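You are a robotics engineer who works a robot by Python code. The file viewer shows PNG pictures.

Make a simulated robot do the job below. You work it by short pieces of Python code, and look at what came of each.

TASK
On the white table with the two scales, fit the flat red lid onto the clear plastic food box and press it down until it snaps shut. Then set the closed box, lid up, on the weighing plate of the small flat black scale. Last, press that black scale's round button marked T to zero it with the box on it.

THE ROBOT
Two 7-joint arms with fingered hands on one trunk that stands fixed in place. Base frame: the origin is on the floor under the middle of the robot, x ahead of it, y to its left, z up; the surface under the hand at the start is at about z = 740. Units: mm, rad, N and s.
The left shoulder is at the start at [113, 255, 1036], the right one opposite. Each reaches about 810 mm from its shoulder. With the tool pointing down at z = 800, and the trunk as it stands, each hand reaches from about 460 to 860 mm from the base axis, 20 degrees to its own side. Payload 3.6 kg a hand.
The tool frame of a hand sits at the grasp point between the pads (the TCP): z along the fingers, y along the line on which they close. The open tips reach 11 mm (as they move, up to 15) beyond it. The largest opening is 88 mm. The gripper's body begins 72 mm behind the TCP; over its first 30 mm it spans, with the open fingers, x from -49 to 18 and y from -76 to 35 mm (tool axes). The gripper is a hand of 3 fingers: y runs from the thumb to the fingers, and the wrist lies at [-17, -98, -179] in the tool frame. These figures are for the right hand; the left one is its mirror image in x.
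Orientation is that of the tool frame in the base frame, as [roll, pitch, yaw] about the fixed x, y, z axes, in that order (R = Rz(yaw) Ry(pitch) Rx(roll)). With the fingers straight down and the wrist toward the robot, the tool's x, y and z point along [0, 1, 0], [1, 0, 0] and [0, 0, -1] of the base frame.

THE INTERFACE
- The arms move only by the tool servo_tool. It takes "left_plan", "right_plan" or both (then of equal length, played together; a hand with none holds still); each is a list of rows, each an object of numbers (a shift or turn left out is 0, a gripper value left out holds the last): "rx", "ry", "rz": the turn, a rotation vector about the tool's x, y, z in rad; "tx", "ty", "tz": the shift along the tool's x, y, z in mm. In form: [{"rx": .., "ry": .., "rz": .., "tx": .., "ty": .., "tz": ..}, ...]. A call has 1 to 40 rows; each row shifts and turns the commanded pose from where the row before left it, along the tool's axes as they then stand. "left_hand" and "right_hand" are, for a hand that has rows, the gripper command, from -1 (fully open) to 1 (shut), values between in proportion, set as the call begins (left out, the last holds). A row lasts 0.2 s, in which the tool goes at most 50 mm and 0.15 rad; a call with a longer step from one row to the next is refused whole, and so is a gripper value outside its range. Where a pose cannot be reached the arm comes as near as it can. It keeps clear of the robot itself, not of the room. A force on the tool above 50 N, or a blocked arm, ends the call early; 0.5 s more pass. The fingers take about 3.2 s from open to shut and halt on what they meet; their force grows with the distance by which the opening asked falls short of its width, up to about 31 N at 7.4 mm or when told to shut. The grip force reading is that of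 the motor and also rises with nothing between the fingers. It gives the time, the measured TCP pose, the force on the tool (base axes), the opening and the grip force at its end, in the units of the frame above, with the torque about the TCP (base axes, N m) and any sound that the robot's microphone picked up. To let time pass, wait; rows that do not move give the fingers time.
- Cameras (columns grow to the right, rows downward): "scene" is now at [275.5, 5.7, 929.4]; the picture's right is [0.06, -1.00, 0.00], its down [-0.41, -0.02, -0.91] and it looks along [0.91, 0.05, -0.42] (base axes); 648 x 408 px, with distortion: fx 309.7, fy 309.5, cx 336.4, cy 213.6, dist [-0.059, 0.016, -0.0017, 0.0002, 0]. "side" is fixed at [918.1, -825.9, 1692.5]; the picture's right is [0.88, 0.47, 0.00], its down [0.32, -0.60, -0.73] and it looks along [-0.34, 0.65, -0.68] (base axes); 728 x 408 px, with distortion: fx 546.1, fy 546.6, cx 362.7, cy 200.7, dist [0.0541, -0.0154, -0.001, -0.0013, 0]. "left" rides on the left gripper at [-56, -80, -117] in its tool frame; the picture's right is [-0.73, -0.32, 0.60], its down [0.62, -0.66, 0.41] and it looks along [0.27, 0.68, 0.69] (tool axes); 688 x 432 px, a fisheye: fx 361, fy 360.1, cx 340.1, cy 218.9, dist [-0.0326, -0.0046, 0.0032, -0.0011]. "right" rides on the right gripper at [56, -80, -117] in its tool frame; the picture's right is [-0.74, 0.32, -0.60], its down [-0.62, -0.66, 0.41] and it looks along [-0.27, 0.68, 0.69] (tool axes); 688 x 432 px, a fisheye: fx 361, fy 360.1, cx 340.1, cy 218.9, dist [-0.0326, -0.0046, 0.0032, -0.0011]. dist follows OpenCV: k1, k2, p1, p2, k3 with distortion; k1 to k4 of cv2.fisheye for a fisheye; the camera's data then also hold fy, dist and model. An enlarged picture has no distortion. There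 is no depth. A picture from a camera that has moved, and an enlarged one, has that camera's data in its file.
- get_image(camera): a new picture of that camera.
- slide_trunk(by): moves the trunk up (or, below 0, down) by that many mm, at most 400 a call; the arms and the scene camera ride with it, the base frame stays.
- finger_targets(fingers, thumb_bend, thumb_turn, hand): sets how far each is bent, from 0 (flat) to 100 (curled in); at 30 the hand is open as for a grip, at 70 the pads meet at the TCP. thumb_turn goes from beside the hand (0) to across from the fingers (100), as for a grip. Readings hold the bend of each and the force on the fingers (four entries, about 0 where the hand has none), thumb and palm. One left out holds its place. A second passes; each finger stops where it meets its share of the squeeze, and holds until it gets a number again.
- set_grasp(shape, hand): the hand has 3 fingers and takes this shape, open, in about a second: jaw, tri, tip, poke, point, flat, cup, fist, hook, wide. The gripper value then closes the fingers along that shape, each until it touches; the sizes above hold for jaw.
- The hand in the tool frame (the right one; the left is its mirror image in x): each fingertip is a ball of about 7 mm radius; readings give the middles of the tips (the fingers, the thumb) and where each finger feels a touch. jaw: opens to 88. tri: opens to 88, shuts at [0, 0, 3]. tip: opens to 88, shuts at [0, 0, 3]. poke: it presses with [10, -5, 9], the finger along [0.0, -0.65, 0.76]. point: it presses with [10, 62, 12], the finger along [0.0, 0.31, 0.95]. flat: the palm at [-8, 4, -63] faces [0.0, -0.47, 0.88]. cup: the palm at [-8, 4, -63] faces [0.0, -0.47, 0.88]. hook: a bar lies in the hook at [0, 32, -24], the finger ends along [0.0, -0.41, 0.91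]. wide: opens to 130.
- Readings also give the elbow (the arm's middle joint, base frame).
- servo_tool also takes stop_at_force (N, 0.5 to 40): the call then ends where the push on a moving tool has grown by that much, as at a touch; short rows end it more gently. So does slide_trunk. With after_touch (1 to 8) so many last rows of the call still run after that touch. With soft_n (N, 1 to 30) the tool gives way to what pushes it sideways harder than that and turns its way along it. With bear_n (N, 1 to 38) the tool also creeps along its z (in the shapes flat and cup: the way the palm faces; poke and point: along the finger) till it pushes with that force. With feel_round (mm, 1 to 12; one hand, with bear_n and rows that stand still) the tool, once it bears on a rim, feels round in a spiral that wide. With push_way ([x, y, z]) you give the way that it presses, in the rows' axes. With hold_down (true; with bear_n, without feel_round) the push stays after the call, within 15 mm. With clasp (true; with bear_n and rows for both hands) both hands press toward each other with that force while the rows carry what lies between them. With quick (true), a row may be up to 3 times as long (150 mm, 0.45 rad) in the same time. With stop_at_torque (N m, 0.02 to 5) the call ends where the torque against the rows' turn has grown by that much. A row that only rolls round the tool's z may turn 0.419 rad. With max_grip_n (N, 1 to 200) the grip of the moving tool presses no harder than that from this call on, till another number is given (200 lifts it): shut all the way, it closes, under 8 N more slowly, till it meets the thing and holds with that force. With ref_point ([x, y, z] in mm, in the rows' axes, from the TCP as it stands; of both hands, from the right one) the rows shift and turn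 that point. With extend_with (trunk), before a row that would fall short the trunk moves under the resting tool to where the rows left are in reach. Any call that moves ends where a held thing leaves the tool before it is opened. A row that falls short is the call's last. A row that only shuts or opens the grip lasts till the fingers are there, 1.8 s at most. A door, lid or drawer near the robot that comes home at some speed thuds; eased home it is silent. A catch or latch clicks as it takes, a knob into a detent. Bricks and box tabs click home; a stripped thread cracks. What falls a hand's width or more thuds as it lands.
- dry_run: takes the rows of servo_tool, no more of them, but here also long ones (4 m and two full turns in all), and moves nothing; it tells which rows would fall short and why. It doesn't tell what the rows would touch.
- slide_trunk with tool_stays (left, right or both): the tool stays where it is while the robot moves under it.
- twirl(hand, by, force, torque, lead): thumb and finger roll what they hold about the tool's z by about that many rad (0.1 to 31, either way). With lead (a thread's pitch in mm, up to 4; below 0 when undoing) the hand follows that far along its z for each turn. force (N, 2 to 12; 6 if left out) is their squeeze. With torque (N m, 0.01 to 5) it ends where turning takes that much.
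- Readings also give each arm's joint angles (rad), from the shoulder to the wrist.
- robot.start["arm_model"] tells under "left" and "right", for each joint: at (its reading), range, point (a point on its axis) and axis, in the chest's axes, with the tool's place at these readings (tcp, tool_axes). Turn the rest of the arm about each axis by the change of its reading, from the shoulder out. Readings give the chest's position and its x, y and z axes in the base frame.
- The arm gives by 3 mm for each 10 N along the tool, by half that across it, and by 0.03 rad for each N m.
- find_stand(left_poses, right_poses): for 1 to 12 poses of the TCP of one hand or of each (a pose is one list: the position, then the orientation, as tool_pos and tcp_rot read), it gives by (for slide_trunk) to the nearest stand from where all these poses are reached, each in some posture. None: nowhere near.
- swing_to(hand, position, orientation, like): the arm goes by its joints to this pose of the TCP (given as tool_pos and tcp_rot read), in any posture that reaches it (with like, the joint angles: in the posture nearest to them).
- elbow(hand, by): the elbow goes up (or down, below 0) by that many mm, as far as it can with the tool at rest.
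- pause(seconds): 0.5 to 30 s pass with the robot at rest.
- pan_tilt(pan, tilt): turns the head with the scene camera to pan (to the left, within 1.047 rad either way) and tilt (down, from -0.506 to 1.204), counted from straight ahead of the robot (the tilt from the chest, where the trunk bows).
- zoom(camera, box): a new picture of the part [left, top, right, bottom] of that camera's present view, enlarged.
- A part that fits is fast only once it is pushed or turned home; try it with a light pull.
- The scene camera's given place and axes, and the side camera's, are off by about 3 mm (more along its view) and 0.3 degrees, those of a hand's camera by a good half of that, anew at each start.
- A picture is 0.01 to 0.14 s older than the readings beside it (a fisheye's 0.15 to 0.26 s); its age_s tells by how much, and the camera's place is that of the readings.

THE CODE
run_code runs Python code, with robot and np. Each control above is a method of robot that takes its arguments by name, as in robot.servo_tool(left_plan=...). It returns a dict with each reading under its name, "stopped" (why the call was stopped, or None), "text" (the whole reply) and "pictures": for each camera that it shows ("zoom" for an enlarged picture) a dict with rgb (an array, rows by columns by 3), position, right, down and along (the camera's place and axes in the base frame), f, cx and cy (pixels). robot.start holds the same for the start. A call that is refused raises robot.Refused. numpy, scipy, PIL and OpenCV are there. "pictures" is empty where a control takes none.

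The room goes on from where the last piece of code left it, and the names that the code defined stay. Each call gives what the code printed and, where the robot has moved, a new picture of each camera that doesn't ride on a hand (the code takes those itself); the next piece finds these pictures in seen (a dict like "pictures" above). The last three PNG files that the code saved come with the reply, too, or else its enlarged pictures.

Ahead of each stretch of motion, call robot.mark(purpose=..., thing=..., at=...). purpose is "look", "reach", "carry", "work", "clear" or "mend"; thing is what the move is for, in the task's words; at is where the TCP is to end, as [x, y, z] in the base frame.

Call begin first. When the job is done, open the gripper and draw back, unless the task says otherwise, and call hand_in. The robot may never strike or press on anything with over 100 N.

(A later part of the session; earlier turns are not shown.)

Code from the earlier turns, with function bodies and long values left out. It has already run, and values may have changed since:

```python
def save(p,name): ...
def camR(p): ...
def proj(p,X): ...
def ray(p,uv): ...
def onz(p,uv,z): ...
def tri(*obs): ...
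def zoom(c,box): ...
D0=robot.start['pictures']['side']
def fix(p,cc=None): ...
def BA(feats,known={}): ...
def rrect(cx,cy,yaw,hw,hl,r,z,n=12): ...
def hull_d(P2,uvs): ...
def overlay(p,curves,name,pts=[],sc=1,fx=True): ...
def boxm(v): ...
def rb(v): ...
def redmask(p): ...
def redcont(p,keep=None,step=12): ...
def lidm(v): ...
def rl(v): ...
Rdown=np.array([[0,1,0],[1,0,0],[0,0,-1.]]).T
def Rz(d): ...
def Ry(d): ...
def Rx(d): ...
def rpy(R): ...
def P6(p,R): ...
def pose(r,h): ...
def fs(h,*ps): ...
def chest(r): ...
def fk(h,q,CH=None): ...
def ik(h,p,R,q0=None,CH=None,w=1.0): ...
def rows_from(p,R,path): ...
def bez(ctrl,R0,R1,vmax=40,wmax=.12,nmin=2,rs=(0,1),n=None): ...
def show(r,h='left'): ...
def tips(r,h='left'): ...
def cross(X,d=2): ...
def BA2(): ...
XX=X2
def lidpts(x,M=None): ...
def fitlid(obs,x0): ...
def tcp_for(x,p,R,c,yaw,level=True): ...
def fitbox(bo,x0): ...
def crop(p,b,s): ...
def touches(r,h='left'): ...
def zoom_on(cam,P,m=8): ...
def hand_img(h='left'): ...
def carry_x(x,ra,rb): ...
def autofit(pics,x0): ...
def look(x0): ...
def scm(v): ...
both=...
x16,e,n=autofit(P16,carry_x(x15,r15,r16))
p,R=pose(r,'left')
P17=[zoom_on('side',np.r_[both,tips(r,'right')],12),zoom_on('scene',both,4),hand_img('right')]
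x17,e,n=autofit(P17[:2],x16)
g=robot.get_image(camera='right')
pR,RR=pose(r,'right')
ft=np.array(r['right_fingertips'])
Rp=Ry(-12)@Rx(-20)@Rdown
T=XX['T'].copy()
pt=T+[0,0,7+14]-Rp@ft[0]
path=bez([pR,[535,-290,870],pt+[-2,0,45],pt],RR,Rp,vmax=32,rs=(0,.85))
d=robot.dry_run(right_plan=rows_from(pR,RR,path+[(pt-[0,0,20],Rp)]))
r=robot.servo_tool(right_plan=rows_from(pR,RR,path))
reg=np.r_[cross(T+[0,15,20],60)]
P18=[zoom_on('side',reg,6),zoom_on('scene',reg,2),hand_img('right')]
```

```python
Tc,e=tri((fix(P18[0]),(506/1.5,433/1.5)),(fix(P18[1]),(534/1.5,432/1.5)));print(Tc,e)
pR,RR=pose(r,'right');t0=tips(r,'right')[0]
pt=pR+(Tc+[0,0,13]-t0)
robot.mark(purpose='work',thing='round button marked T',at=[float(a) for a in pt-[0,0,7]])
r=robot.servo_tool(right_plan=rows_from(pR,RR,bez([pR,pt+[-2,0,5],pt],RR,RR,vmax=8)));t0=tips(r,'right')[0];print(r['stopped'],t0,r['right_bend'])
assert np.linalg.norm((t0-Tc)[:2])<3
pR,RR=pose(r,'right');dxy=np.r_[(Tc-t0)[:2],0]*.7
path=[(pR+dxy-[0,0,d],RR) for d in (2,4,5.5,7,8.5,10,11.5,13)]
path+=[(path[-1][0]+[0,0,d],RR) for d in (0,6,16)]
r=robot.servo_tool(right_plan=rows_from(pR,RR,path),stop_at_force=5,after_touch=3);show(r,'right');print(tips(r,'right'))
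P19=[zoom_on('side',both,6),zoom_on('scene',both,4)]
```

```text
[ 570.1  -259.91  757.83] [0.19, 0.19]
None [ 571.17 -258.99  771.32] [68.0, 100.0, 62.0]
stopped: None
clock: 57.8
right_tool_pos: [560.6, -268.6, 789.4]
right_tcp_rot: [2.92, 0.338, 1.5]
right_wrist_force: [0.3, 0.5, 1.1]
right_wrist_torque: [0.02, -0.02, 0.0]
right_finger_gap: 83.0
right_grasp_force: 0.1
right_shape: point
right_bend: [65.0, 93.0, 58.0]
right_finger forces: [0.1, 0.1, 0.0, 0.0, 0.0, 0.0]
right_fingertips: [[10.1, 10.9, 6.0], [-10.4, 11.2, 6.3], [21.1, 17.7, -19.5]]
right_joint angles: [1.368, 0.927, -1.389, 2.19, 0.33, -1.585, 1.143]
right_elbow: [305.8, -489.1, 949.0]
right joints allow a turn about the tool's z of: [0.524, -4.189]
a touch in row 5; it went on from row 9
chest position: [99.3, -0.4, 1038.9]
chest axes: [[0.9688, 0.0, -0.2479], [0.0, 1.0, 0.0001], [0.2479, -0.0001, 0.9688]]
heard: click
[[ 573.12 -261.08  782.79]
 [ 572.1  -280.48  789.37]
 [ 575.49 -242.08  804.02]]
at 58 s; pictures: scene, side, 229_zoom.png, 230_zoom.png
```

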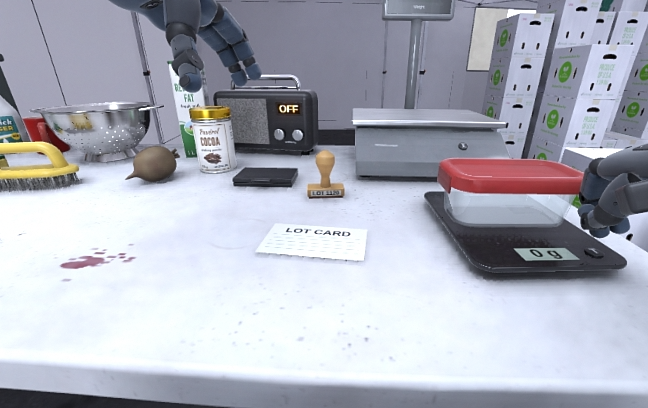

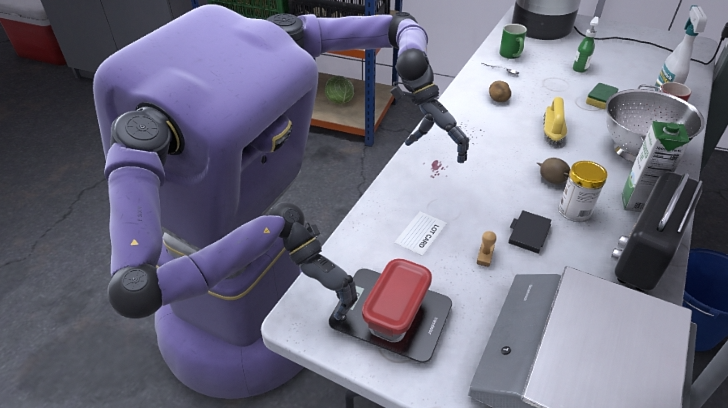

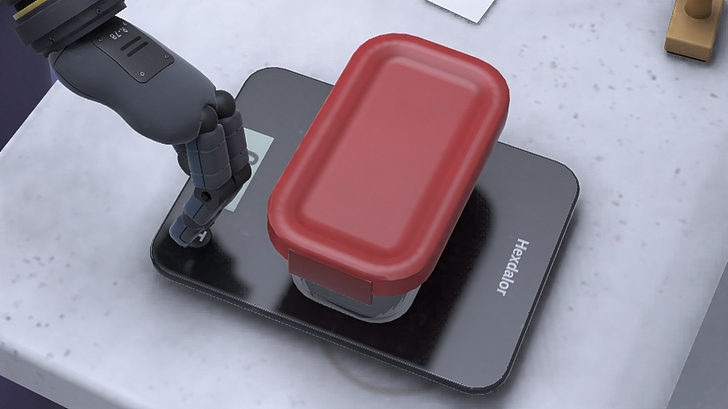

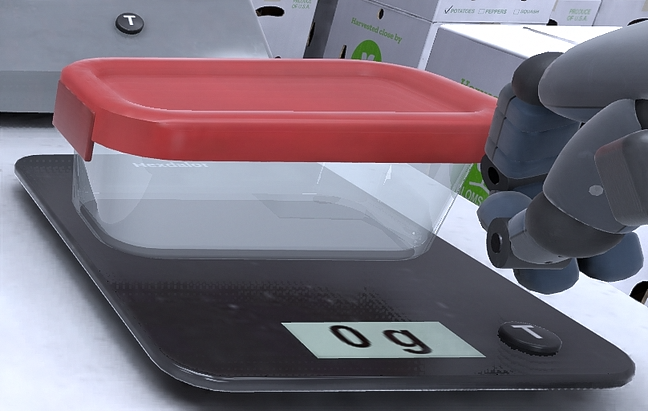

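```python
pR,RR=pose(r,'right');end=np.array([520,-340,925.])
path=bez([pR,pR+[-15,-5,75],end],RR,Rdown,vmax=35,rs=(.15,1))
d=robot.dry_run(right_plan=rows_from(pR,RR,path));print(d['text'])
assert d['text'].startswith('every')
robot.mark(purpose='clear',thing='black scale',at=[float(a) for a in end])
r=robot.servo_tool(right_plan=rows_from(pR,RR,path));print(r['stopped'],r['right_tool_pos'])
r=robot.set_grasp(shape='jaw',hand='right');print(r['right_finger_gap'],r['right_bend'],r['left_finger_gap'])
P20=[zoom_on('side',both,6),zoom_on('scene',both,4)]
print(autofit(P20,x17))
Dn=robot.get_image(camera='side')['pictures']['side']
save(P20[0],'o0.png');save(P20[1],'o1.png');save(np.clip(abs(Dn['rgb'].astype(int)-D0['rgb'])*3,0,255).astype(np.uint8),'o2.png')
```

```text
every row is in reach
right fingertips at the last pose, as now bent (base frame): [[531.0, -329.0, 919.0], [531.0, -349.0, 919.0], [538.0, -318.0, 945.0]]
None [519.9, -340.5, 927.2]
81.1 [30.0, 38.0, 94.0] 118.9
(array([ 663.07, -196.1 ,  824.24,    0.26,    0.39,    2.18]), np.float64(0.4187390600135683), [79, 114])
at 61 s; pictures: scene, side, o0.png, o1.png, o2.png
```

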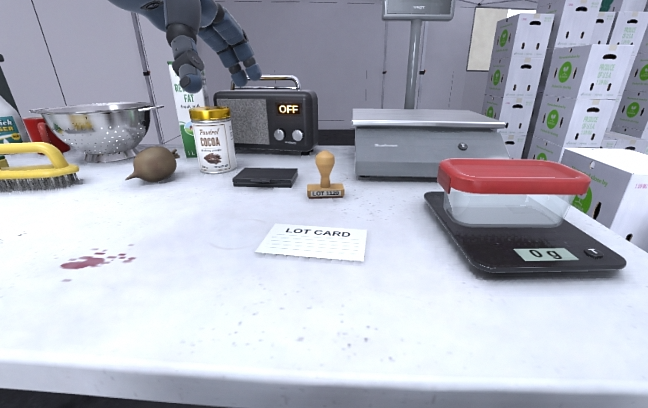

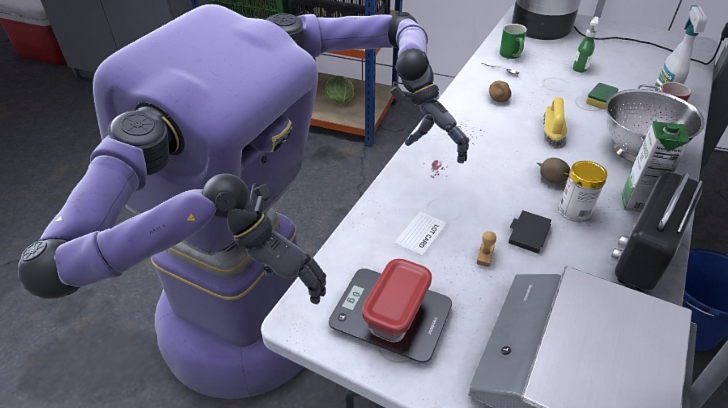

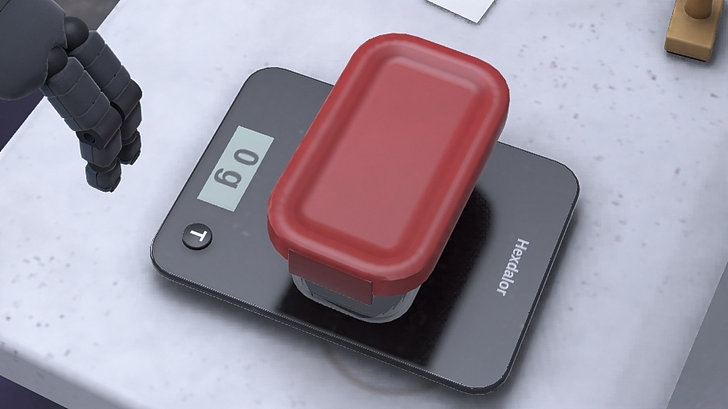

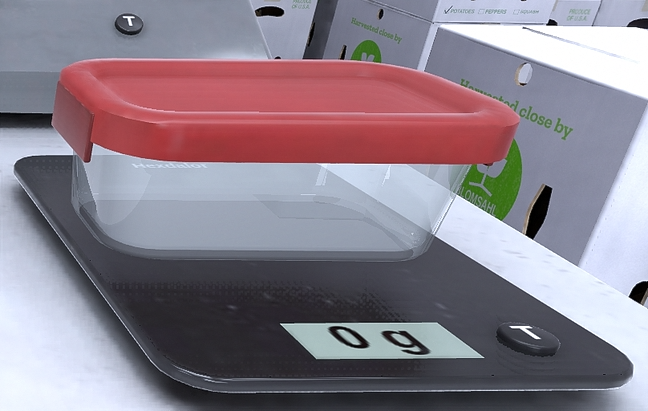

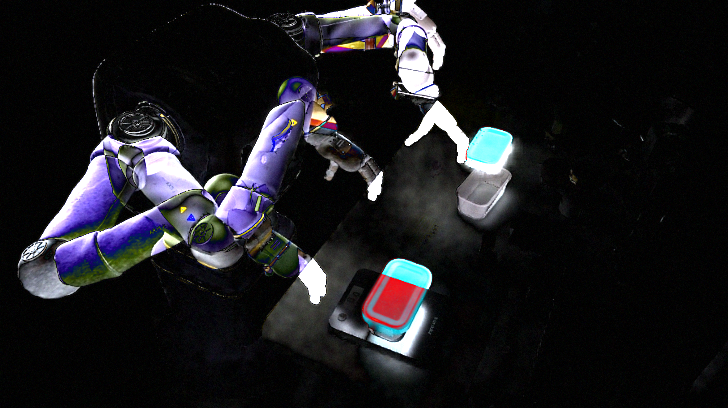

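Request:
hand_in()

```text
Handed in.
```

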